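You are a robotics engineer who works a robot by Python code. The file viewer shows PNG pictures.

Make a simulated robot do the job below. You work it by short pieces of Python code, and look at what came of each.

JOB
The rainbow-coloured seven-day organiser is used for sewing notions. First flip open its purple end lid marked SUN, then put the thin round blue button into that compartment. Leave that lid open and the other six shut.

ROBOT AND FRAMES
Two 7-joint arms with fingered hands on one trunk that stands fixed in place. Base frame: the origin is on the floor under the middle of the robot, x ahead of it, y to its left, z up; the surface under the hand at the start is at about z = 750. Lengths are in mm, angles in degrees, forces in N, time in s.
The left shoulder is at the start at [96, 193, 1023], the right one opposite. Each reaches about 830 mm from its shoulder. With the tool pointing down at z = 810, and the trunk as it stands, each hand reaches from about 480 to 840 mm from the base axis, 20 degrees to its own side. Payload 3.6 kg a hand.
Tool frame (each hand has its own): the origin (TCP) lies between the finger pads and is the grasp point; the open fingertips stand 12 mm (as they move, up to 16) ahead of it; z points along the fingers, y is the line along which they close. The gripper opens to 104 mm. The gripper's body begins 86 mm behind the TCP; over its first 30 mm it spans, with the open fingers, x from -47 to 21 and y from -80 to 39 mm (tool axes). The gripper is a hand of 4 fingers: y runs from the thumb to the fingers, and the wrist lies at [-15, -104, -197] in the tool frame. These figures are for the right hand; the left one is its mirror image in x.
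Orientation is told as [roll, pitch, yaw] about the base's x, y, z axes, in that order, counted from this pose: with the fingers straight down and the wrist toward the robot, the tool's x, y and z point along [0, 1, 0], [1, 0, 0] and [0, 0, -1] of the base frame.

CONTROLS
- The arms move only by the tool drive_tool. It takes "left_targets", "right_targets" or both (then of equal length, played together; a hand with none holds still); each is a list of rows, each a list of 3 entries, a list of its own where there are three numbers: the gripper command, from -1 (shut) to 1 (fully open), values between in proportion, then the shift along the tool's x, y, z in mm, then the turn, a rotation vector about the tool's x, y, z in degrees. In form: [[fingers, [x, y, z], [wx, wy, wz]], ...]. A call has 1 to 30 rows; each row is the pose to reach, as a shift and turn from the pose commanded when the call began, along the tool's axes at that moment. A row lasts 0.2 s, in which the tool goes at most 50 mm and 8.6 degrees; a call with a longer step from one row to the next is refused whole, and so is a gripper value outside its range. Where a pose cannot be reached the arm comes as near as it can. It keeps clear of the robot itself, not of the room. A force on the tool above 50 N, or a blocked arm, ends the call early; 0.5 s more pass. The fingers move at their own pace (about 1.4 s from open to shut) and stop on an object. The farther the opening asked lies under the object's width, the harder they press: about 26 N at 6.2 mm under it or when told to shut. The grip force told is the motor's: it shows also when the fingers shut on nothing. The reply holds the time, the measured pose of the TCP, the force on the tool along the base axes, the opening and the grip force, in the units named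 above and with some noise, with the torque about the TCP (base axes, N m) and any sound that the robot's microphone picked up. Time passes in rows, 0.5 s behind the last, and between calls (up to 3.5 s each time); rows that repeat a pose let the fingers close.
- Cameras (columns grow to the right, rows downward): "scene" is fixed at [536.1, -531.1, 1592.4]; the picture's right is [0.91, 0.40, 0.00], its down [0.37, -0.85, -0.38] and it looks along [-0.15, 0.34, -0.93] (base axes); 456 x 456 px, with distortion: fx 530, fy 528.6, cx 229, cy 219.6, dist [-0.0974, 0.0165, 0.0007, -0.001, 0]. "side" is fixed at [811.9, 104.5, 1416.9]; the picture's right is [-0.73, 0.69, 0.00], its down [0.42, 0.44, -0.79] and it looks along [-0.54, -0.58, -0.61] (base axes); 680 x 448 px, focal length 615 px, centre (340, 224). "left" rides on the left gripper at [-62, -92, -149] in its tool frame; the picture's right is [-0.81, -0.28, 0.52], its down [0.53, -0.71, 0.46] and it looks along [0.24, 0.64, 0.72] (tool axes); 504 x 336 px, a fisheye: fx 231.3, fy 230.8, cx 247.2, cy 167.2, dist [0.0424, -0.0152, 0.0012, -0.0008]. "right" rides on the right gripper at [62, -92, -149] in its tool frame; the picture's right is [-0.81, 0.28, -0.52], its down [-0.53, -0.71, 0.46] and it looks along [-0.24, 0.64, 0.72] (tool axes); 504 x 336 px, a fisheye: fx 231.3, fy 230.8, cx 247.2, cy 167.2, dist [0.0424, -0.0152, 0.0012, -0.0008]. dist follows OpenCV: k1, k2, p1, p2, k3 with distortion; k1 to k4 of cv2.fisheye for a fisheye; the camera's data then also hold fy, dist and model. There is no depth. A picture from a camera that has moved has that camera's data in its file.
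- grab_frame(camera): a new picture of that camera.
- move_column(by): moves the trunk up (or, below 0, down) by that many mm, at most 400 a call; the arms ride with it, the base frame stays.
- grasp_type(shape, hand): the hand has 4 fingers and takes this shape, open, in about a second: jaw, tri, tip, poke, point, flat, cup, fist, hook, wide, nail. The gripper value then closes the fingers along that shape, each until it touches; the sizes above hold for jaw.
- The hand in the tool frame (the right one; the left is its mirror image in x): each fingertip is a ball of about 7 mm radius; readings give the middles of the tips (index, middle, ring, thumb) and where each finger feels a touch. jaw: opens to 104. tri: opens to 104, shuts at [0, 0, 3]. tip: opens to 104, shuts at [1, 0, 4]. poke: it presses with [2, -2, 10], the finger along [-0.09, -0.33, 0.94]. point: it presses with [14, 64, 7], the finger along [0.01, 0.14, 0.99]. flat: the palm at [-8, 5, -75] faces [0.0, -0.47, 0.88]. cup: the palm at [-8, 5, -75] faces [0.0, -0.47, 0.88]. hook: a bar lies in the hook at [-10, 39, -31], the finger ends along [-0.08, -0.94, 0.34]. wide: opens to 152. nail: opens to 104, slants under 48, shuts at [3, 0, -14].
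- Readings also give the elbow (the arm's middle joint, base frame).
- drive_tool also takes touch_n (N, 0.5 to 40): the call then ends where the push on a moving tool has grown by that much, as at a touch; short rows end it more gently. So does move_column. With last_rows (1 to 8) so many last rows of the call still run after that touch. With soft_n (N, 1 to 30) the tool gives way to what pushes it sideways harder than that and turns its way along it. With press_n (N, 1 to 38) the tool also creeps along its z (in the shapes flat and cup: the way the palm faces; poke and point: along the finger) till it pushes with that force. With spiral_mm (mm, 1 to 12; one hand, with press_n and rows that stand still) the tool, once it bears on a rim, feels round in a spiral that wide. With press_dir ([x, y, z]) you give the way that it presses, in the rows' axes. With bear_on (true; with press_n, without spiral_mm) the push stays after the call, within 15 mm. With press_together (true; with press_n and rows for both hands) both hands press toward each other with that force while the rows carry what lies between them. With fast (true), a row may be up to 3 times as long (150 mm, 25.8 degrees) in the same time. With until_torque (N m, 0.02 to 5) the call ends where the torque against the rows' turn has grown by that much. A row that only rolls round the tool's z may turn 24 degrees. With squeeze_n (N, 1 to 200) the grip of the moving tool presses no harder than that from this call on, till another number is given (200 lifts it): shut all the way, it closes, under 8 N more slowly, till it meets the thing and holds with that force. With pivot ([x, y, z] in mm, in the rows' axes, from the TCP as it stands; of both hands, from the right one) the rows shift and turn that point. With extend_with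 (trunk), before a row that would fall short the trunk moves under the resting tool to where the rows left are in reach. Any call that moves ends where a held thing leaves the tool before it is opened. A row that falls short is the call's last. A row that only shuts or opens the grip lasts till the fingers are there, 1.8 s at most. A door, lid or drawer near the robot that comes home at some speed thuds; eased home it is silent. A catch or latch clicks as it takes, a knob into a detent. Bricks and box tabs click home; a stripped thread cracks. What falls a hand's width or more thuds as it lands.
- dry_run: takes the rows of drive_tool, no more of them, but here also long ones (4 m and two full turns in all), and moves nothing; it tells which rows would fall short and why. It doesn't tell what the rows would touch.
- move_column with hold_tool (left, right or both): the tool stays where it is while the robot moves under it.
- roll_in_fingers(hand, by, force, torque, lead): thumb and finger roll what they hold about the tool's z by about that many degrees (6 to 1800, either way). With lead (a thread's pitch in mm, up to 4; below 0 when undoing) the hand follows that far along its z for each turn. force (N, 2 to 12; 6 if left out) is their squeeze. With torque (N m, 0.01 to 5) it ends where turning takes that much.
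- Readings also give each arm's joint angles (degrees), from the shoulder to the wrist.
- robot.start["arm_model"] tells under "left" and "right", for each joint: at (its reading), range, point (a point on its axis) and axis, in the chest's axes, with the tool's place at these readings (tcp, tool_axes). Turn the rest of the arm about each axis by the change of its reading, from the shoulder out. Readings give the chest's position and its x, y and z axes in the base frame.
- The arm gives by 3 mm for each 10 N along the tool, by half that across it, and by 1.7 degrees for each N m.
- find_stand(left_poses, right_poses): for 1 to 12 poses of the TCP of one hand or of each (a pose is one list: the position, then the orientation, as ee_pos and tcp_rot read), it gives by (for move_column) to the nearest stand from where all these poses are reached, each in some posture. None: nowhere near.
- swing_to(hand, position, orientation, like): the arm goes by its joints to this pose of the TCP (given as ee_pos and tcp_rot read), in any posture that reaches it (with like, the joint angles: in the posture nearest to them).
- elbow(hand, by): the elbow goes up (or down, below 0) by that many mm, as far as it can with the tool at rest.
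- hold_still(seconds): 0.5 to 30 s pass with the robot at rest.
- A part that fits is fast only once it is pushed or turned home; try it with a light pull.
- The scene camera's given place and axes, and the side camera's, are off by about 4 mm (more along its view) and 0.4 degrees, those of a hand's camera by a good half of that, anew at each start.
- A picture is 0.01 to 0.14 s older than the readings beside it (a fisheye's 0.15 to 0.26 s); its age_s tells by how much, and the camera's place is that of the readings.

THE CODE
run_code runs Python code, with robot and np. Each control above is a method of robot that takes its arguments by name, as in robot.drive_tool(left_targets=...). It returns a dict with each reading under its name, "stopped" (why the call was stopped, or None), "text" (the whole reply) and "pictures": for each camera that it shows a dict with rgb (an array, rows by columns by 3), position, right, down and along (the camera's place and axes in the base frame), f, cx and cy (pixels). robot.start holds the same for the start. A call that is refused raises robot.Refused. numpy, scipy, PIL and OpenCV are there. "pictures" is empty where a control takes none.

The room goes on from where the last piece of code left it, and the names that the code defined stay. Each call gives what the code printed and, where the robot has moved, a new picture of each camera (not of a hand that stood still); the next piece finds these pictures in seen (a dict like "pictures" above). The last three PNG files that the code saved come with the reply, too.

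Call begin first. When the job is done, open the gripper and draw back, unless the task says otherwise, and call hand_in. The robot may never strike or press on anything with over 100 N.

Request:
begin()

```text
The code runs in /workdir/runs/start0.
time: 0.0
left_ee_pos: [510.7, -55.0, 1016.1]
left_tcp_rot: [0.0, 0.0, 0.2]
left_wrist_force: [-0.4, -0.1, -0.3]
left_wrist_torque: [0.02, 0.0, 0.0]
left_finger_gap: 103.8
left_grasp_force: 0.0
left_shape: jaw
left_fingertips: [[-6.0, 58.2, 3.7], [10.9, 59.4, 4.1], [26.9, 59.7, -0.3], [0.2, -58.9, 1.9]]
left_joint angles: [147.1, 13.7, -77.1, 99.8, -104.7, 101.2, -97.1]
left_elbow: [384.4, 237.9, 1136.5]
right_ee_pos: [335.1, -415.5, 1074.0]
right_tcp_rot: [0.0, -0.1, 0.1]
right_wrist_force: [0.2, -0.3, -0.1]
right_wrist_torque: [-0.01, 0.0, -0.02]
right_finger_gap: 103.7
right_grasp_force: 0.1
right_shape: jaw
right_fingertips: [[5.8, 57.5, 3.2], [-11.0, 58.7, 3.9], [-28.4, 58.2, 0.4], [-0.2, -59.3, 2.0]]
right_joint angles: [86.7, 132.2, -23.1, 115.5, 126.6, -69.4, 4.9]
right_elbow: [-39.2, -431.8, 1171.9]
trunk travel left (down, up): [-250.0, 286.0]
chest position: [79.7, -0.9, 1034.0]
chest axes: [[0.8012, 0.0002, -0.5984], [-0.0002, 1.0, 0.0], [0.5984, 0.0001, 0.8012]]
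at 0 s; pictures: scene, right, left, side
```

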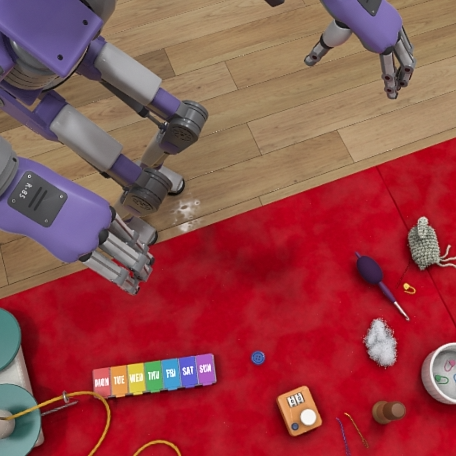

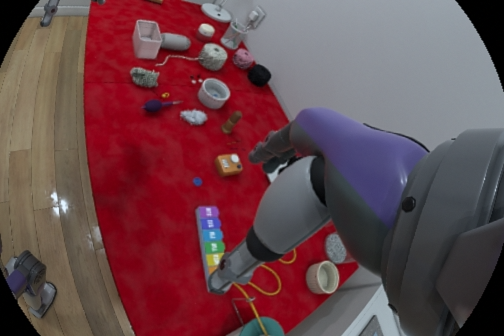

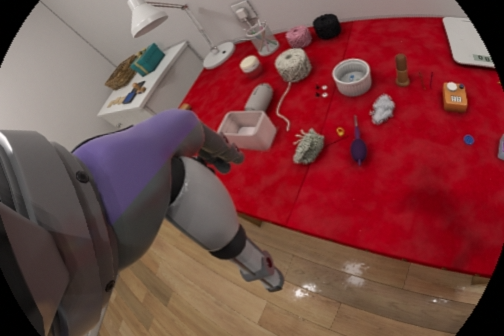

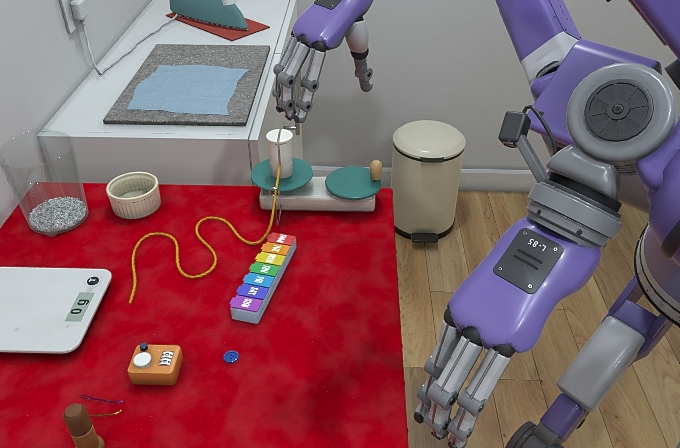

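```python
import cv2, json
from PIL import Image
S=robot.start
print(S.keys())
for k,v in S['pictures'].items():
    print(k,{a:(b if a!='rgb' else b.shape) for a,b in v.items()})
print(S['arm_model'])
def crop(p,x0,y0,x1,y1,s,name):
    im=p['rgb'][y0:y1,x0:x1]
    im=cv2.resize(im,None,fx=s,fy=s,interpolation=cv2.INTER_CUBIC)
    Image.fromarray(im).save(name)
P=S['pictures']
crop(P['scene'],80,330,280,420,6,'a.png')
crop(P['side'],200,220,320,380,7,'b.png')
crop(P['right'],170,160,260,300,7,'c.png')
```

```text
dict_keys(['stopped', 'text', 'time', 'left_ee_pos', 'left_tcp_rot', 'left_wrist_force', 'left_wrist_torque', 'left_finger_gap', 'left_grasp_force', 'left_shape', 'left_fingertips', 'left_joint angles', 'left_elbow', 'right_ee_pos', 'right_tcp_rot', 'right_wrist_force', 'right_wrist_torque', 'right_finger_gap', 'right_grasp_force', 'right_shape', 'right_fingertips', 'right_joint angles', 'right_elbow', 'trunk travel left (down, up)', 'chest position', 'chest axes', 'pictures', 'arm_model'])
scene {'position': array([ 536.1, -531.1, 1592.4]), 'right': array([0.9146, 0.4043, 0.    ]), 'down': array([ 0.3746, -0.8473, -0.3765]), 'along': array([-0.1522,  0.3443, -0.9264]), 'f': 530.0, 'cx': 229.0, 'cy': 219.6, 'fy': 528.6, 'dist': array([-0.0974,  0.0165,  0.0007, -0.001 ,  0.    ]), 'model': 'radial', 'age_s': 0.07, 'rgb': (456, 456, 3)}
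right {'position': array([ 244.8, -354.1, 1221.4]), 'right': array([ 0.2752, -0.8101,  0.5176]), 'down': array([-0.7126, -0.5332, -0.4558]), 'along': array([ 0.6453, -0.2434, -0.7241]), 'f': 231.3, 'cx': 247.2, 'cy': 167.2, 'fy': 230.8, 'dist': array([ 0.0424, -0.0152,  0.0012, -0.0008]), 'model': 'fisheye', 'age_s': 0.228, 'rgb': (336, 504, 3)}
left {'position': array([ 417.9, -117.3, 1165.1]), 'right': array([-0.2727, -0.8105, -0.5183]), 'down': array([-0.7133,  0.5319, -0.4565]), 'along': array([ 0.6456,  0.2451, -0.7232]), 'f': 231.3, 'cx': 247.2, 'cy': 167.2, 'fy': 230.8, 'dist': array([ 0.0424, -0.0152,  0.0012, -0.0008]), 'model': 'fisheye', 'age_s': 0.207, 'rgb': (336, 504, 3)}
side {'position': array([ 811.9,  104.5, 1416.9]), 'right': array([-0.7281,  0.6855,  0.    ]), 'down': array([ 0.4178,  0.4437, -0.7928]), 'along': array([-0.5435, -0.5772, -0.6095]), 'f': 615.4, 'cx': 340.0, 'cy': 224.0, 'age_s': 0.097, 'rgb': (448, 680, 3)}
{'left': {'at': [147.1, 13.66, -77.08, 99.83, -104.7, 101.22, -97.06], 'range': [[-66.0, 170.0], [-23.0, 147.0], [-147.0, 147.0], [2.0, 144.0], [-164.0, 164.0], [-115.0, 115.0], [-172.0, 172.0]], 'point': [[20.0, 124.6, 0.0], [20.0, 192.6, 0.0], [69.4, 214.7, 76.4], [182.8, 238.7, 263.7], [183.7, 151.0, 304.5], [153.9, -39.6, 337.9], [206.7, -39.6, 322.5]], 'axis': [[0.0, -1.0, 0.0], [-0.8396, 0.0, 0.5432], [-0.5278, -0.2362, -0.8159], [0.8471, -0.2173, -0.485], [0.1519, 0.9735, -0.1708], [0.2777, 0.1238, 0.9527], [-0.96, -0.001, 0.2799]], 'slides': [False, False, False, False, False, False, False], 'tcp': [355.6, -54.4, 242.4], 'tool_axes': [[-0.0012, 1.0, -0.0007], [0.8013, 0.0014, 0.5982], [0.5982, 0.0002, -0.8013]]}, 'right': {'at': [86.75, 132.23, -23.12, 115.5, 126.61, -69.45, 4.91], 'range': [[-66.0, 170.0], [-23.0, 147.0], [-147.0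, 147.0], [2.0, 144.0], [-164.0, 164.0], [-115.0, 115.0], [-172.0, 172.0]], 'point': [[20.0, -124.6, 0.0], [20.0, -192.6, 0.0], [-42.8, -261.9, 3.6], [-179.4, -431.3, 38.2], [-137.6, -446.7, 124.0], [-20.5, -430.9, 280.2], [32.3, -430.9, 264.8]], 'axis': [[0.0, -1.0, 0.0], [-0.0568, 0.0, -0.9984], [-0.671, -0.7405, 0.0382], [-0.6576, 0.6181, 0.4307], [0.598, 0.0806, 0.7974], [0.0244, -0.9963, 0.0825], [0.9601, 0.0003, -0.2797]], 'slides': [False, False, False, False, False, False, False], 'tcp': [181.2, -415.8, 184.6], 'tool_axes': [[-0.0004, 1.0, -0.0002], [0.8012, 0.0005, 0.5984], [0.5984, 0.0001, -0.8012]]}}
at 0 s; pictures: a.png, b.png, c.png
```

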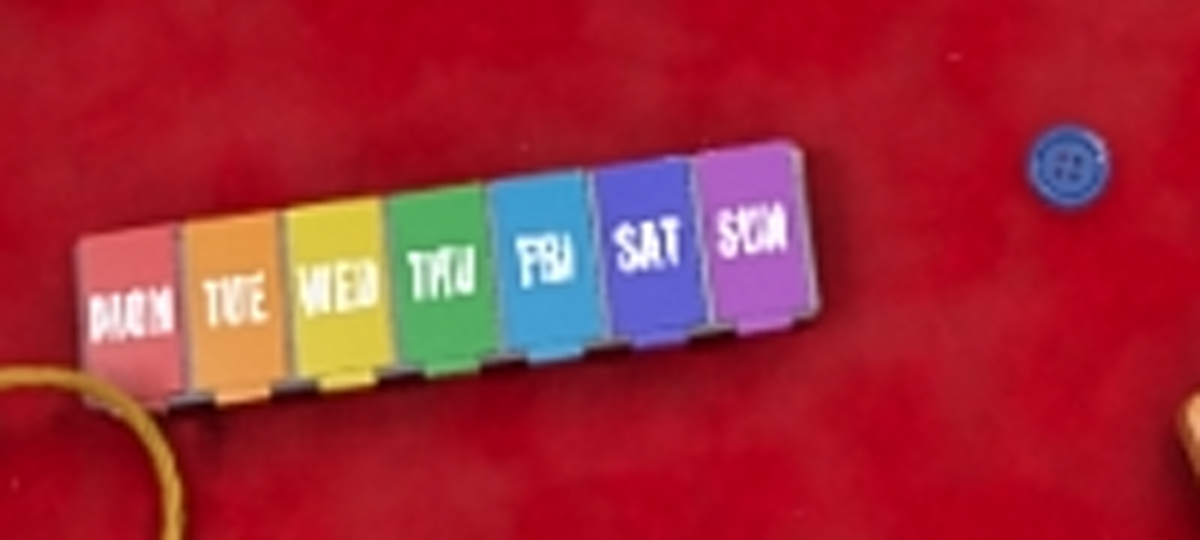

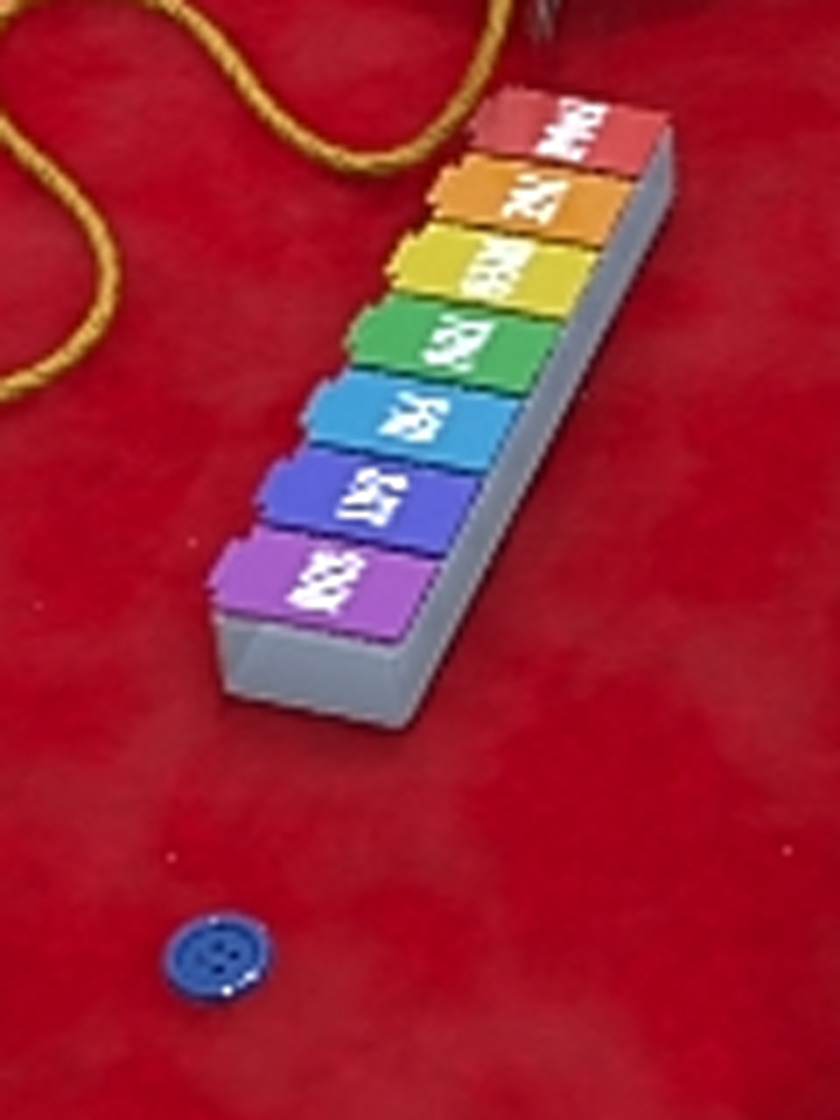

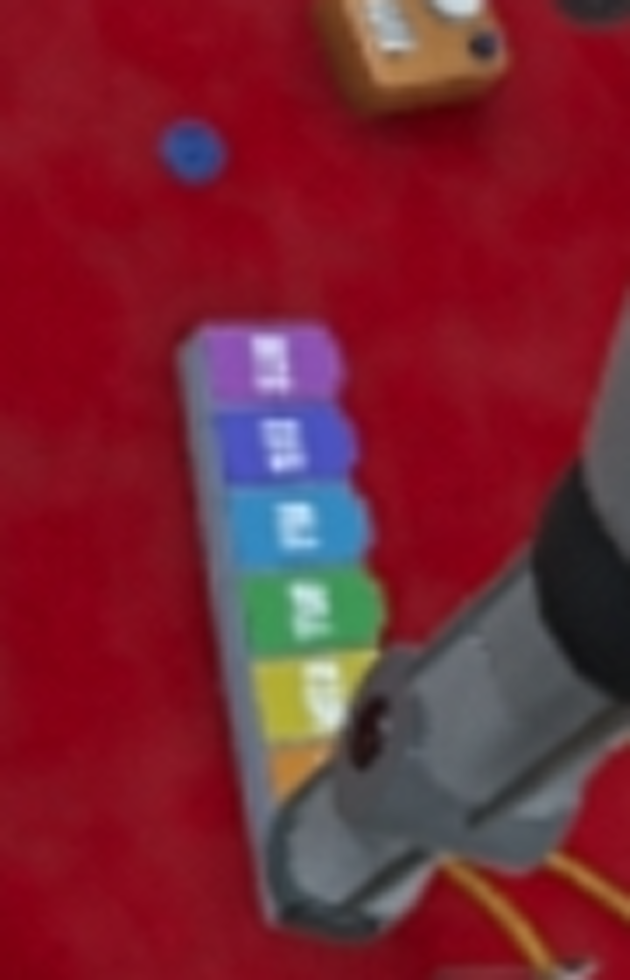

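```python
from scipy.spatial.transform import Rotation as Rot
np.set_printoptions(precision=1,suppress=True,linewidth=160)
def Kof(p): return np.array([[p['f'],0,p['cx']],[0,p.get('fy',p['f']),p['cy']],[0,0,1.]])
def Rc(p): return np.array([p['right'],p['down'],p['along']],float)
def ray(p,u,v):
    pt=np.array([[[u,v]]],float); m=p.get('model')
    if m=='fisheye': n=cv2.fisheye.undistortPoints(pt,Kof(p),np.array(p['dist'],float))[0,0]
    elif m=='radial': n=cv2.undistortPoints(pt,Kof(p),np.array(p['dist'],float))[0,0]
    else: n=np.array([(u-p['cx'])/p['f'],(v-p['cy'])/p['f']])
    d=Rc(p).T@np.array([n[0],n[1],1]); return np.array(p['position'],float),d/np.linalg.norm(d)
def proj(p,X):
    X=np.atleast_2d(np.array(X,float)); c=(X-p['position'])@Rc(p).T; m=p.get('model')
    if m=='fisheye': return cv2.fisheye.projectPoints(c.reshape(-1,1,3),np.zeros(3),np.zeros(3),Kof(p),np.array(p['dist'],float))[0].reshape(-1,2)
    d=np.array(p['dist'],float) if m=='radial' else np.zeros(5)
    return cv2.projectPoints(c.reshape(-1,1,3),np.zeros(3),np.zeros(3),Kof(p),d)[0].reshape(-1,2)
def onz(p,u,v,z):
    o,d=ray(p,u,v); return o+d*(z-o[2])/d[2]
def tri(obs):
    A=np.zeros((3,3));b=np.zeros(3);rs=[ray(*o) for o in obs]
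    for o,d in rs:
        M=np.eye(3)-np.outer(d,d);A+=M;b+=M@o
    X=np.linalg.solve(A,b)
    return X,np.array([np.linalg.norm(np.cross(X-o,d)) for o,d in rs])
def uc(x0,y0,s): return lambda u,v:(x0+(u+.5)/s-.5,y0+(v+.5)/s-.5)
a=uc(80,330,6);b=uc(200,220,7);c=uc(170,160,7)
sc,sd,rt=P['scene'],P['side'],P['right']
print('button',tri([(sc,*a(1068,167)),(sd,*b(217,958)),(rt,*c(193,152))]))
print('button2',tri([(sc,*a(1068,167)),(sd,*b(217,958))]))
print('SUN hinge outer',tri([(sc,*a(798,140)),(sd,*b(402,645)),(rt,*c(203,325))]))
print('SUN front outer',tri([(sc,*a(815,312)),(sd,*b(215,610)),(rt,*c(330,325))]))
print('SUN tab',tri([(sc,*a(765,332)),(sd,*b(215,565)),(rt,*c(345,368))]))
print('SUN text',tri([(sc,*a(752,232)),(sd,*b(328,580)),(rt,*c(272,365))]))
print('MON hinge outer',tri([(sc,*a(76,236)),(sd,*b(672,112))]))
print('MON text',tri([(sc,*a(132,315)),(sd,*b(572,128))]))
print('bottom corner',onz(sd,*b(408,730),750),onz(sd,*b(225,695),750))
```

```text
button (array([ 535.1, -410.1,  752.6]), array([3.9, 0.8, 3.5]))
button2 (array([ 533.3, -412.8,  748. ]), array([0.7, 0.7]))
SUN hinge outer (array([ 469.3, -434.9,  775.2]), array([3.2, 0.6, 2.9]))
SUN front outer (array([ 491.3, -471.5,  774.8]), array([3.8, 1.8, 3.4]))
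SUN tab (array([ 482.1, -482. ,  773.7]), array([3.2, 0.9, 2.6]))
SUN text (array([ 468.9, -460.3,  775.5]), array([3.7, 0.6, 3.4]))
MON hinge outer (array([ 311.5, -534.6,  771.4]), array([0.9, 0.9]))
MON text (array([ 333.6, -545.7,  772. ]), array([0.6, 0.6]))
bottom corner [ 469.9 -434.6  750. ] [ 492.  -469.2  750. ]
at 0 s; pictures: none, as the robot has not moved
```

```python
R0=np.array([[0,1,0],[1,0,0],[0,0,-1.]]).T
def Rm(e): return Rot.from_euler('xyz',e,degrees=True).as_matrix()@R0
def Eul(R): return Rot.from_matrix(R@R0.T).as_euler('xyz',degrees=True)
last=dict(S)
def upd(r,show=True,hands=('right','left')):
    global last
    last=dict(last); last.update({k:v for k,v in r.items() if k!='pictures'})
    if show:
        print('t',r.get('time'),'stopped:',r.get('stopped'))
        for h in hands:
            print(' ',h,'pos',np.array(last[h+'_ee_pos']),'rot',np.array(last[h+'_tcp_rot']),'F',np.array(last[h+'_wrist_force']),'gap',last[h+'_finger_gap'],'gf',last[h+'_grasp_force'])
        for l in r['text'].split('\n'):
            key=l.split(':')[0]
            if key not in S and not l.startswith('at '): print('   >',l)
    return r
def pose(h): return np.array(last[h+'_ee_pos'],float),Rm(last[h+'_tcp_rot'])
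def mkrows(h,p1,R1,g,step=40,ang=7.5,nmin=1,frm=None):
    p0,Ra=frm if frm else pose(h)
    d=Ra.T@(np.array(p1,float)-p0); w=Rot.from_matrix(Ra.T@R1).as_rotvec(degrees=True)
    n=max(nmin,int(np.ceil(np.linalg.norm(d)/step)),int(np.ceil(np.linalg.norm(w)/ang)))
    return [[float(g),(d*(i+1)/n).tolist(),(w*(i+1)/n).tolist()] for i in range(n)]
def go(h,p1,R1=None,g=1,step=40,ang=7.5,hold=0,show=True,**kw):
    if R1 is None: R1=pose(h)[1]
    rows=mkrows(h,p1,R1,g,step,ang); rows+= [rows[-1]]*hold
    return upd(robot.drive_tool(**{h+'_targets':rows},**kw),show,(h,))
def dry(h,p1,R1,g=1):
    r=robot.dry_run(**{h+'_targets':mkrows(h,p1,R1,g)}); print(r['text'])
for e in [[0,0,-58],[0,0,-30],[0,0,0],[0,20,-58]]:
    print(e,robot.find_stand(right_poses=[[485,-488,765]+e])['text'])
for pos in [[400,-503,775],[440,-478,775]]:
  for e in [[0,0,-60],[0,-30,-60],[0,-50,-60],[0,-60,-65],[0,-70,-65]]:
    print(pos,e,robot.find_stand(left_poses=[pos+e])['text'])
```

```text
[0, 0, -58] by: 0.0
[0, 0, -30] by: 0.0
[0, 0, 0] by: 0.0
[0, 20, -58] by: 0.0
[400, -503, 775] [0, 0, -60] by: None
[400, -503, 775] [0, -30, -60] by: None
[400, -503, 775] [0, -50, -60] by: None
[400, -503, 775] [0, -60, -65] by: None
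[400, -503, 775] [0, -70, -65] by: None
[440, -478, 775] [0, 0, -60] by: None
[440, -478, 775] [0, -30, -60] by: None
[440, -478, 775] [0, -50, -60] by: None
[440, -478, 775] [0, -60, -65] by: None
[440, -478, 775] [0, -70, -65] by: None
at 0 s; pictures: scene, side
```

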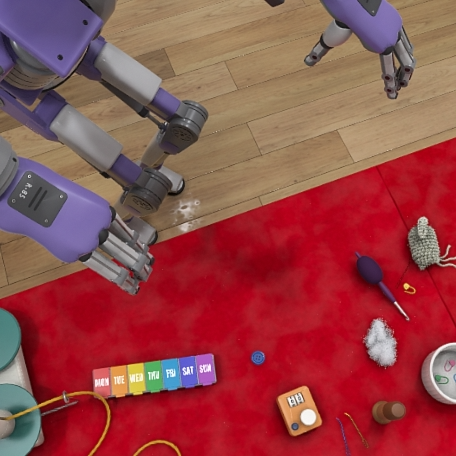

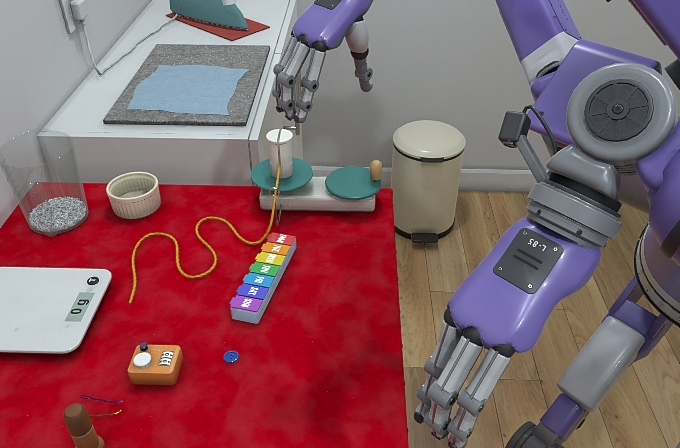

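```python
print('winder top',tri([(sc,5,423),(sd,279,135)]), 'guide',tri([(sc,67,398),(sd,278,205)]))
dry('right',[480,-460,900],Rm([0,0,-58]))
r=go('right',[480,-460,900],Rm([0,0,-58]),g=1,step=30,ang=6)
print(r['text'])
```

```text
winder top (array([ 269.1, -634.7,  901.9]), array([9.5, 9.5])) guide (array([ 306.5, -585.6,  805.1]), array([0.2, 0.2]))
every row is in reach
right fingertips at the last pose, as now bent (base frame): [[516.0, -507.0, 897.0], [502.0, -516.0, 896.0], [488.0, -525.0, 900.0], [449.0, -410.0, 898.0]]
t 2.6 stopped: None
  right pos [ 480.5 -460.7  900.2] rot [ -0.3   0.2 -58.1] F [ 0.2 -0.3 -0.1] gap 103.8 gf 0.0
   > right joints allow a turn about the tool's z of: [130.0, -140.0]
time: 2.6
left_ee_pos: [510.3, -55.1, 1016.4]
left_tcp_rot: [0.0, 0.0, 0.2]
left_wrist_force: [-0.9, 0.9, -0.1]
left_wrist_torque: [0.01, -0.02, 0.0]
left_finger_gap: 103.8
left_grasp_force: 0.0
left_shape: jaw
left_fingertips: [[-6.0, 58.2, 3.7], [10.9, 59.4, 4.1], [26.9, 59.7, -0.3], [0.2, -58.9, 1.9]]
left_joint angles: [147.1, 13.7, -77.1, 99.8, -104.7, 101.2, -97.1]
left_elbow: [384.4, 237.9, 1136.5]
right_ee_pos: [480.5, -460.7, 900.2]
right_tcp_rot: [-0.3, 0.2, -58.1]
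right_wrist_force: [0.2, -0.3, -0.1]
right_wrist_torque: [-0.02, 0.0, -0.01]
right_finger_gap: 103.8
right_grasp_force: 0.0
right_shape: jaw
right_fingertips: [[5.8, 57.5, 3.2], [-11.0, 58.7, 3.9], [-28.4, 58.2, 0.4], [-0.2, -59.3, 2.0]]
right_joint angles: [28.2, 130.1, -5.3, 113.9, 81.7, -59.8, 95.5]
right_elbow: [154.8, -431.3, 1215.0]
right joints allow a turn about the tool's z of: [130.0, -140.0]
trunk travel left (down, up): [-250.0, 286.0]
chest position: [79.4, -0.9, 1034.0]
chest axes: [[0.8014, 0.0001, -0.5981], [-0.0001, 1.0, 0.0], [0.5981, 0.0001, 0.8014]]
at 3 s; pictures: scene, right, side
```

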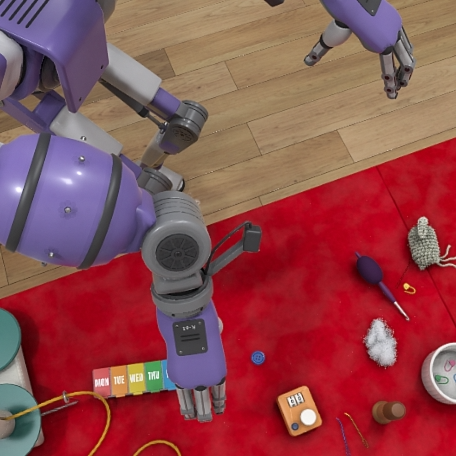

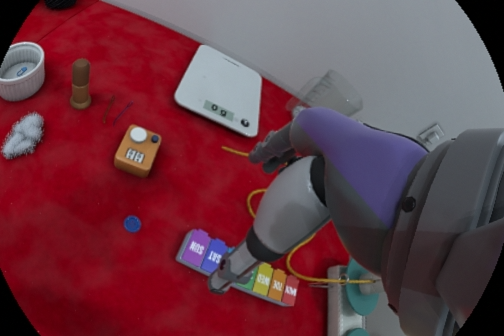

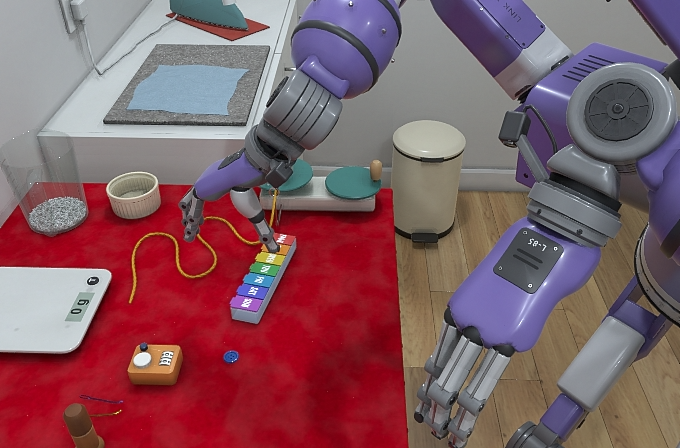

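```python
def grab(cam):
    r=robot.grab_frame(camera=cam); return r['pictures'][cam]
def zoom(p,X,half,s):
    u,v=proj(p,X)[0]; H,W=p['rgb'].shape[:2]
    x0=int(np.clip(round(u-half),0,W-2*half)); y0=int(np.clip(round(v-half),0,H-2*half))
    im=cv2.resize(p['rgb'][y0:y0+2*half,x0:x0+2*half],None,fx=s,fy=s,interpolation=cv2.INTER_CUBIC)
    return im,(x0,y0,s)
def grip(g,n=2,**kw): return upd(robot.drive_tool(right_targets=[[float(g),[0,0,0],[0,0,0]]]*n,**kw),False)
view0=seen['right']
A=[];B=[]
def shot(lbl):
    print(lbl,last['right_finger_gap'],last['right_fingertips'])
    p=pose('right')[0]+[0,0,25]
    A.append(zoom(grab('side'),p,70,3)[0]); B.append(zoom(grab('right'),p,70,3)[0])
upd(robot.grasp_type(shape='nail',hand='right'),False); shot('nail open')
grip(-0.1); shot('nail -0.1')
grip(-0.4); shot('nail -0.4')
grip(-0.8); shot('nail -0.8')
Image.fromarray(np.vstack([np.hstack(A),np.hstack(B)])).save('a.png')
A=[];B=[]
upd(robot.grasp_type(shape='poke',hand='right'),False); shot('poke')
upd(robot.grasp_type(shape='hook',hand='right'),False); shot('hook')
upd(robot.grasp_type(shape='tip',hand='right'),False); grip(-0.4); shot('tip -0.4')
upd(robot.grasp_type(shape='point',hand='right'),False); shot('point')
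Image.fromarray(np.vstack([np.hstack(A),np.hstack(B)])).save('b.png')
```

```text
nail open 103.1 [[1.5, 58.1, 2.9], [-8.6, -4.1, -41.8], [-24.2, -7.8, -49.1], [-0.2, -59.3, 2.0]]
nail -0.1 47.9 [[1.6, 30.0, -13.8], [-9.4, -4.0, -46.8], [-25.5, -7.6, -54.8], [1.5, -30.7, -14.3]]
nail -0.4 30.8 [[2.2, 23.0, -13.7], [-9.4, -4.0, -46.8], [-25.5, -7.6, -54.8], [0.8, -22.3, -15.4]]
nail -0.8 8.3 [[3.3, 12.3, -13.3], [-9.4, -4.0, -46.8], [-25.5, -7.6, -54.8], [3.2, -13.2, -15.1]]
poke 0.0 [[1.9, 5.2, 4.0], [-9.7, -3.0, -41.5], [-25.4, -6.2, -49.8], [12.7, 0.3, -38.1]]
hook 39.9 [[8.6, 36.4, -14.9], [-10.6, 38.8, -8.4], [-28.4, 33.9, -14.2], [49.3, 49.2, -43.2]]
tip -0.4 31.2 [[0.2, 22.2, 4.7], [-8.7, -4.7, -46.9], [-24.3, -7.0, -55.1], [-0.3, -23.9, 2.6]]
point 96.0 [[14.1, 63.2, -1.1], [-9.0, -7.7, -53.5], [-24.8, -10.3, -57.7], [18.8, 33.0, -26.7]]
at 16 s; pictures: scene, right, side, a.png, b.png
```

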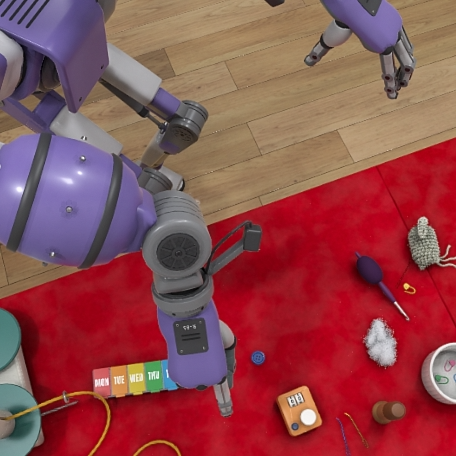

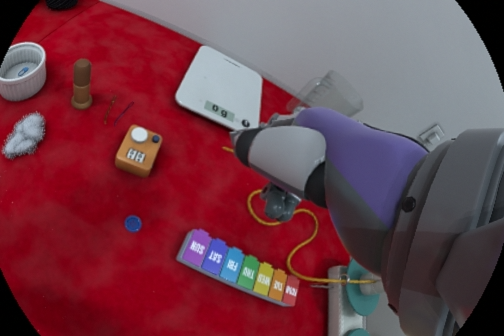

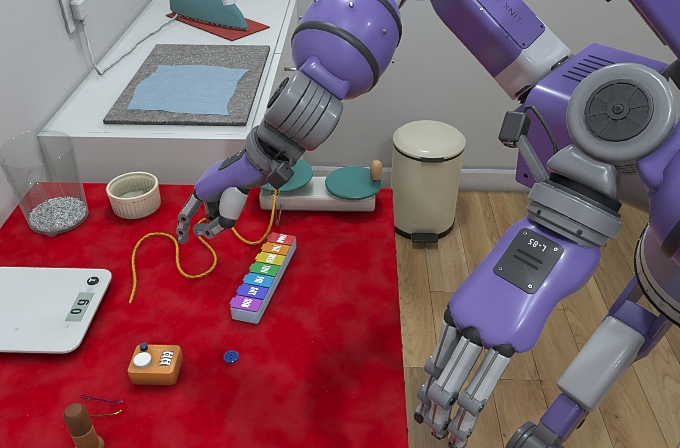

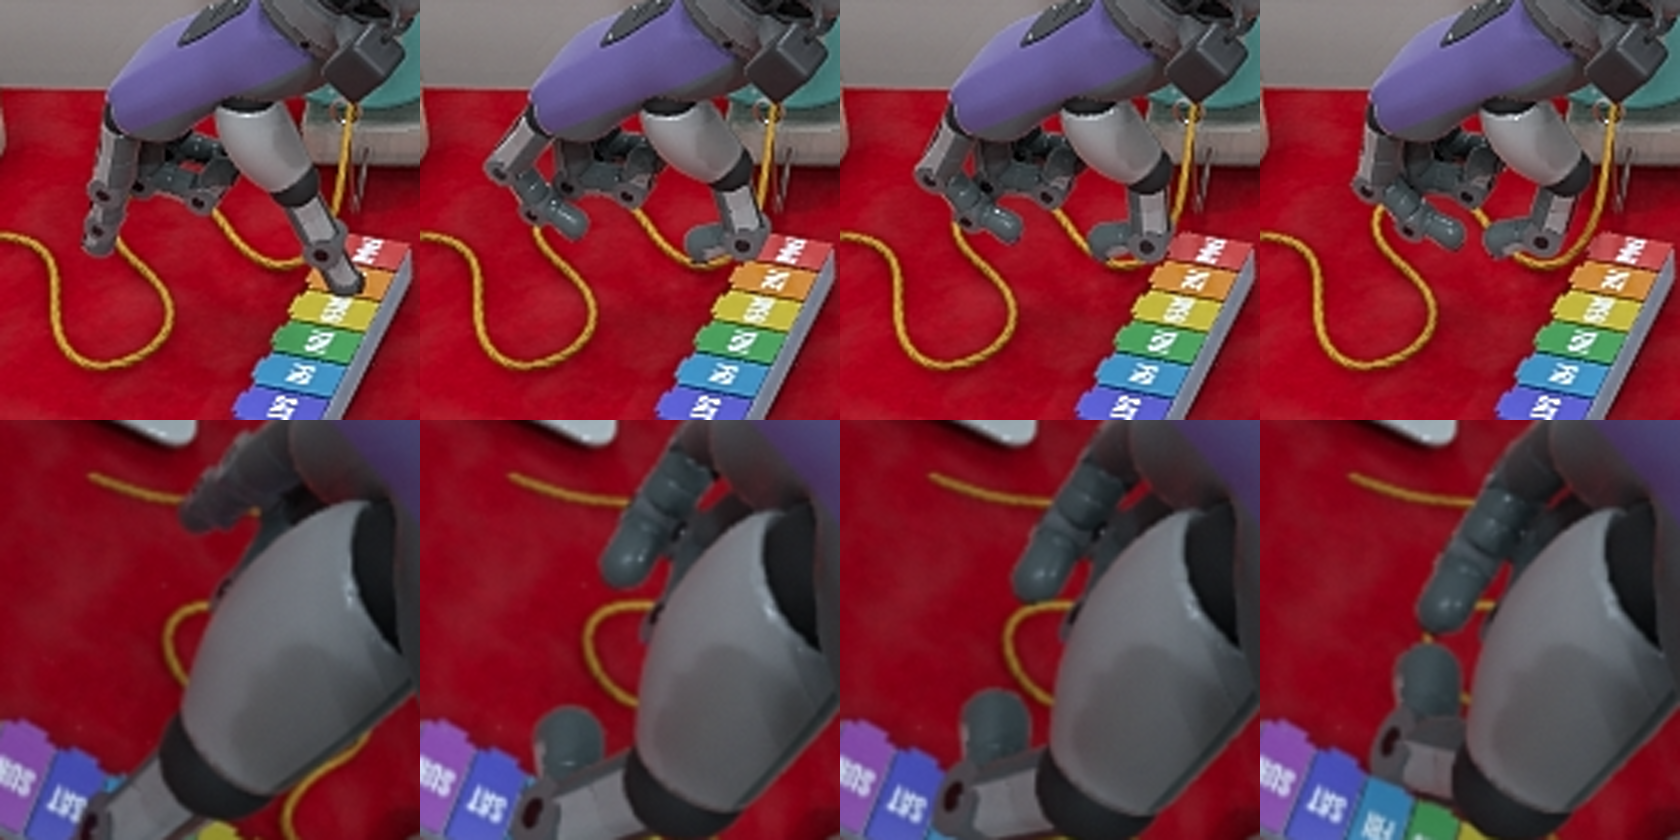

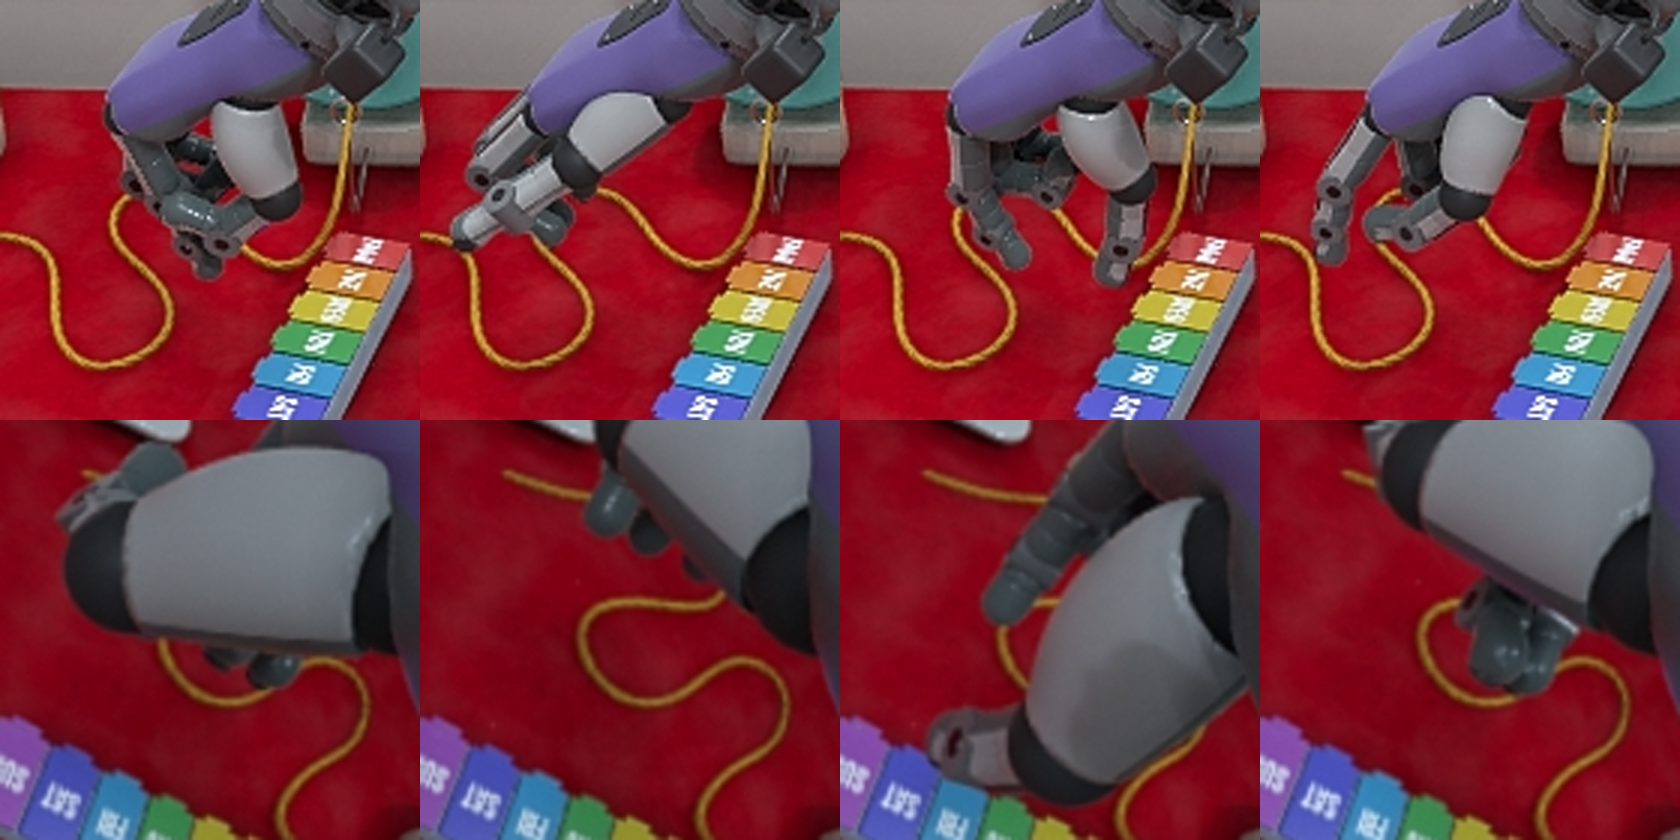

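```python
upd(robot.grasp_type(shape='nail',hand='right'),False); grip(-0.12)
Rw=Rm([0,0,-58]); views=[]
for p in [[470,-465,825],[430,-490,815],[500,-520,815],[505,-440,815]]:
    go('right',p,Rw,g=-0.12,step=25,hold=3); views.append(grab('right'))
print(last['right_fingertips'])
ims=[zoom(v,[480,-455,770],80,5) for v in views]
print([i[1] for i in ims])
Image.fromarray(np.hstack([ims[0][0],ims[1][0]])).save('a.png')
Image.fromarray(np.hstack([ims[2][0],ims[3][0]])).save('b.png')
```

```text
t 20.5 stopped: None
  right pos [ 468.6 -464.9  825.5] rot [  0.3   0.1 -58.3] F [-0.8 -0.3  0.4] gap 45.7 gf 0.0
   > left_mean force: [-0.13, -0.13, -0.2]
   > right_mean force: [-0.03, -0.14, -0.47]
   > right joints allow a turn about the tool's z of: [130.0, -40.0]
t 21.6 stopped: None
  right pos [ 431.9 -489.   815.4] rot [  0.1  -0.4 -57.8] F [ 0.5 -0.6  0.1] gap 45.7 gf 0.0
   > left_mean force: [0.15, -0.08, -0.28]
   > right_mean force: [-0.24, 0.35, 0.06]
   > right joints allow a turn about the tool's z of: [140.0, -360.0]
t 22.9 stopped: None
  right pos [ 499.5 -520.7  813.7] rot [  0.    0.  -57.9] F [0.  0.2 0.5] gap 45.7 gf 0.1
   > left_mean force: [-0.23, 0.01, 0.04]
   > right_mean force: [0.4, -0.29, -0.26]
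   > right joints allow a turn about the tool's z of: [120.0, -40.0]
t 24.4 stopped: None
  right pos [ 504.5 -441.1  815.8] rot [  0.    0.  -57.9] F [ 0.1 -0.9 -0.3] gap 45.7 gf 0.0
   > left_mean force: [-0.41, -0.21, -0.26]
   > right_mean force: [-0.14, 0.29, 0.18]
   > right joints allow a turn about the tool's z of: [120.0, -50.0]
[[1.0, 29.8, -14.3], [-8.7, -4.2, -46.6], [-25.1, -7.3, -55.5], [0.0, -31.2, -14.3]]
[(123, 143, 5), (85, 118, 5), (96, 176, 5), (165, 158, 5)]
at 24 s; pictures: scene, right, side, a.png, b.png
```

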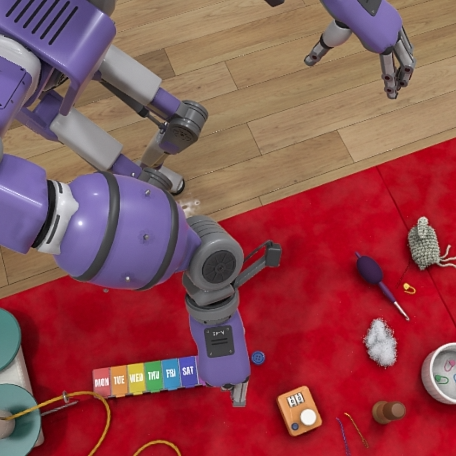

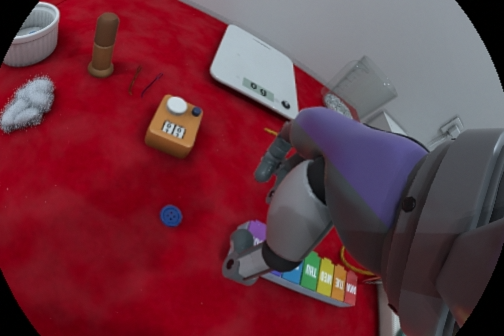

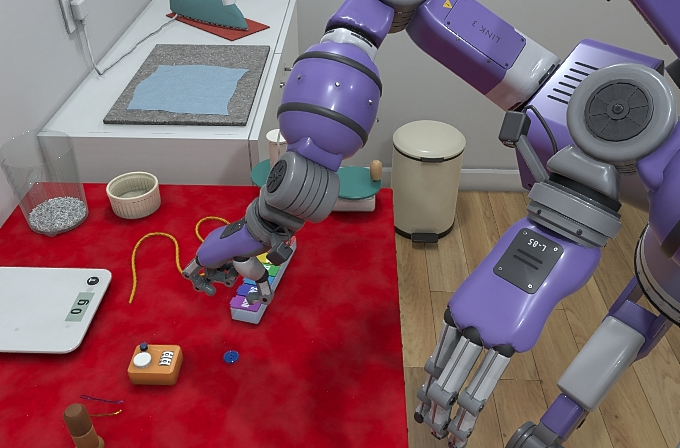

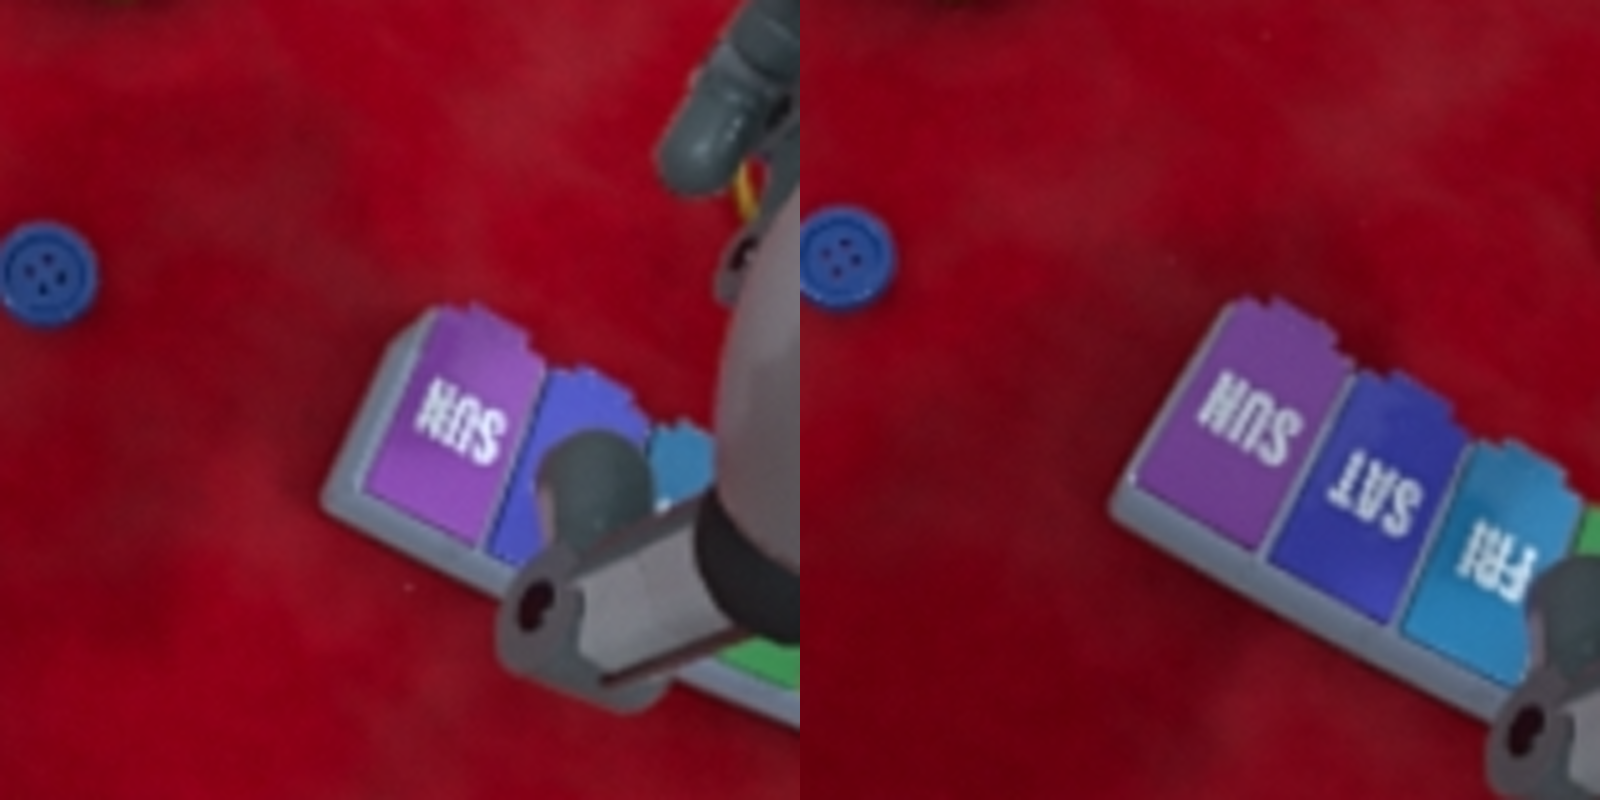

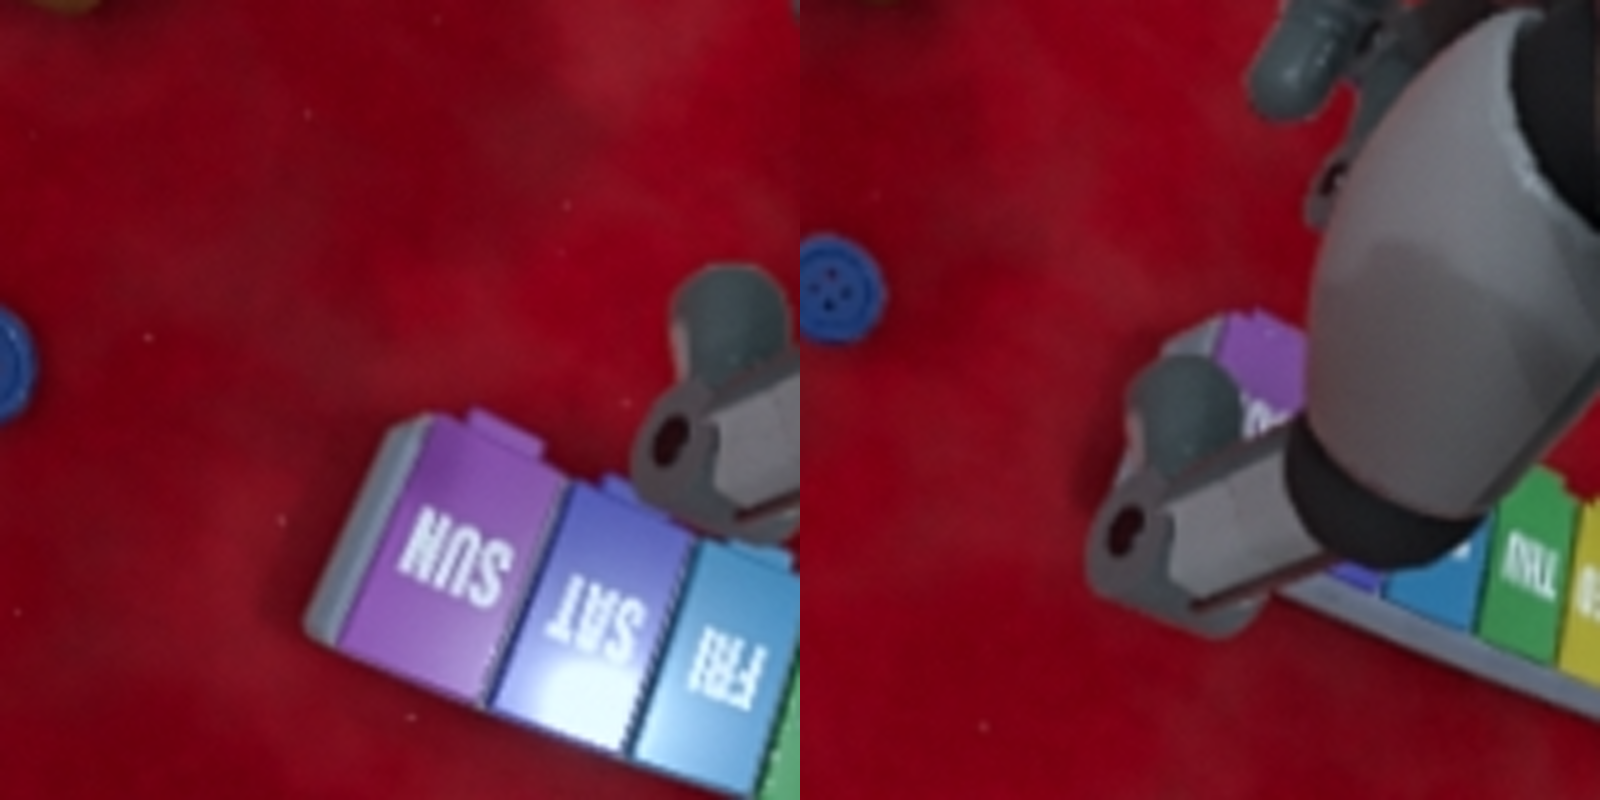

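```python
U=[uc(*i[1]) for i in ims]
def ob(i,u,v): return (views[i],*U[i](u-(800 if i%2 else 0),v))
pts={
'hinge_out':[ob(0,364,490),ob(1,1133,482),ob(2,335,645)],
'hinge_in':[ob(0,476,545),ob(1,1254,553),ob(2,478,703)],
'front_out':[ob(0,440,309),ob(1,1240,297),ob(2,437,416),ob(3,1230,314)],
'front_in':[ob(0,546,365),ob(1,1354,366),ob(2,569,478)],
'tab_out':[ob(0,474,302),ob(1,1276,295),ob(2,474,405),ob(3,1258,309)],
'tab_in':[ob(0,529,332),ob(1,1339,333),ob(2,547,440)],
'button':[ob(0,47,274),ob(1,845,257),ob(3,831,288),(view0,133,224)],
'bottom':[ob(0,320,503),ob(1,1108,513),ob(2,304,628)],
}
G={}
for k,o in pts.items():
    G[k],e=tri(o); print(k,G[k],e)
# button size
for i,(u,v) in [(0,(47,222)),(0,(47,328)),(0,(99,274)),(1,(845,206)),(1,(845,309)),(1,(897,257))]:
    print(np.linalg.norm(onz(*ob(i,u,v),G['button'][2])-G['button']))
p,R=pose('right'); ft=np.array(last['right_fingertips'])
im,(x0,y0,s)=zoom(views[3],p,75,6); im=im.copy()
for f in (ft[0],ft[3]):
    X=p+R@f; u,v=proj(views[3],X)[0]; rr=7/np.linalg.norm(X-views[3]['position'])*231*s
    cv2.circle(im,(int((u-x0+.5)*s),int((v-y0+.5)*s)),int(rr),(0,255,0),1)
Image.fromarray(im).save('a.png')
```

```text
hinge_out [ 470.9 -434.4  777.7] [1.  0.3 0.9]
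hinge_in [ 451.2 -446.9  778.3] [0.7 0.8 0.4]
front_out [ 492.3 -468.2  777.6] [0.7 0.6 0.8 1.3]
front_in [ 472.2 -481.6  778.4] [0.7 0.6 0.4]
tab_out [ 490.2 -474.8  777.9] [1.2 0.5 1.2 1.6]
tab_in [ 479.4 -482.7  777.8] [0.7 0.4 0.4]
button [ 536.3 -409.1  754.4] [1.  0.8 1.3 0.6]
bottom [ 472.5 -434.6  754.2] [0.8 0.5 0.6]
11.641724737043422
10.243723781527589
11.197289663110277
11.668059743044378
9.740571848475199
10.47191507594465
at 24 s; pictures: a.png
```

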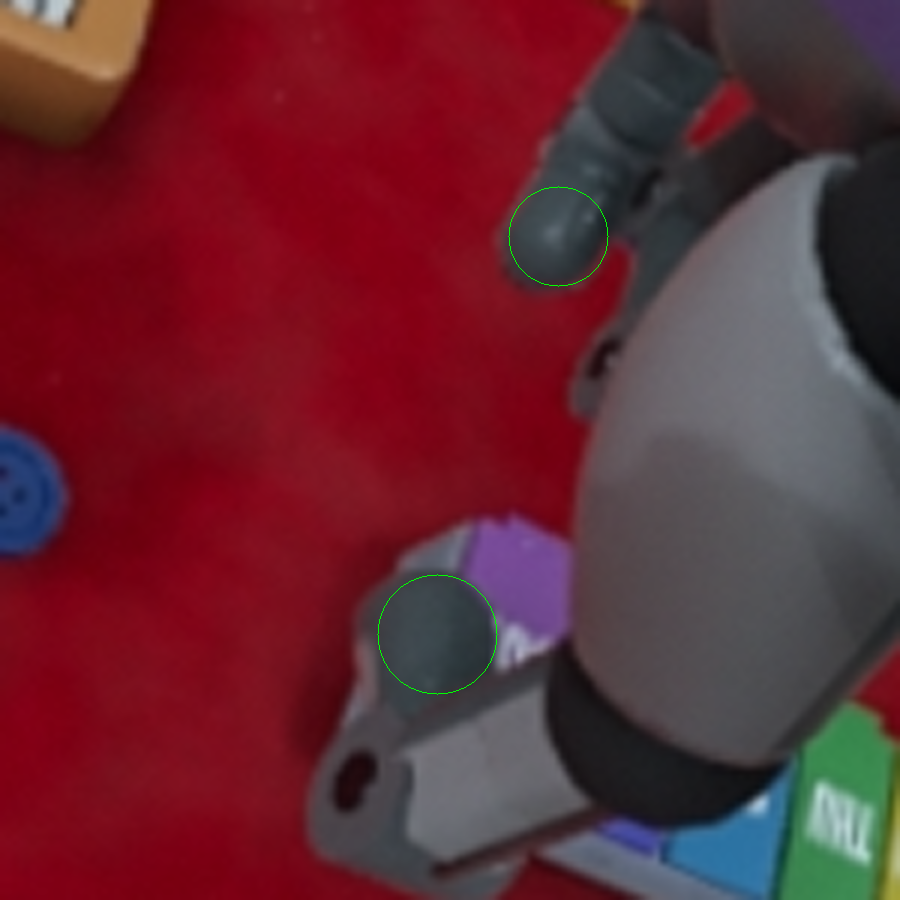

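```python
def tips():
    p,R=pose('right'); return np.array([p+R@np.array(f) for f in last['right_fingertips']])
go('right',[505,-350,800],Rw,g=-0.12,step=25)
go('right',[505,-350,760],Rw,g=-0.12,step=15,hold=2)
r=go('right',[505,-350,735],Rw,g=-0.12,step=1.0,touch_n=1.5)
print(tips())
r=upd(robot.hold_still(seconds=0.6),hands=('right',)); print(tips(),last['right_fingertips'])
touchview=grab('right'); touchside=grab('side')
Image.fromarray(zoom(touchside,pose('right')[0]+[0,0,20],60,7)[0]).save('a.png')
```

```text
t 25.6 stopped: None
  right pos [ 506.4 -349.1  799.9] rot [  0.   -0.1 -57.9] F [-0.3  0.3  0.2] gap 45.7 gf 0.1
   > right joints allow a turn about the tool's z of: [90.0, -70.0]
t 26.8 stopped: None
  right pos [ 503.1 -350.5  761.4] rot [ -0.1   0.1 -58.4] F [-0.5 -0.5  0.9] gap 45.7 gf 0.2
   > left_mean force: [-0.08, 0.47, -0.52]
   > right_mean force: [-0.07, -0.02, -0.18]
   > right joints allow a turn about the tool's z of: [90.0, -360.0]
t 30.9 stopped: stopped in row 18 (right hand): the force on the tool changed by as much as was asked; the commanded pose now lies on the row's line, as far along as the tool got
  right pos [ 505.5 -350.4  744.3] rot [ -0.1   0.2 -57.9] F [0.  0.2 1.7] gap 45.7 gf 0.1
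   > right_touch: [-, -, -, [-3.3, -25.7, -6.0]]
   > right joints allow a turn about the tool's z of: [90.0, -360.0]
   > stopped in row 18 (right hand): the force on the tool changed by as much as was asked; the commanded pose now lies on the row's line, as far along as the tool got
[[ 522.2 -375.1  758.5]
 [ 496.1 -351.6  790.9]
 [ 480.5 -357.7  799.9]
 [ 489.9 -323.3  759.7]]
t 31.5 stopped: None
  right pos [ 505.5 -350.4  744.3] rot [ -0.1   0.2 -57.9] F [-0.1  0.5  0.5] gap 45.7 gf 0.1
   > left_mean force: [-0.19, -0.11, -0.05]
   > right_mean force: [0.32, 0.32, 0.47]
   > right_touch: [-, -, -, [-3.0, -25.5, -5.6]]
[[ 522.2 -375.1  758.5]
 [ 496.1 -351.6  790.9]
 [ 480.5 -357.7  799.9]
 [ 489.9 -323.3  759.7]] [[1.0, 29.8, -14.3], [-8.7, -4.2, -46.6], [-25.1, -7.3, -55.5], [1.2, -31.3, -15.3]]
at 31 s; pictures: scene, right, side, a.png
```

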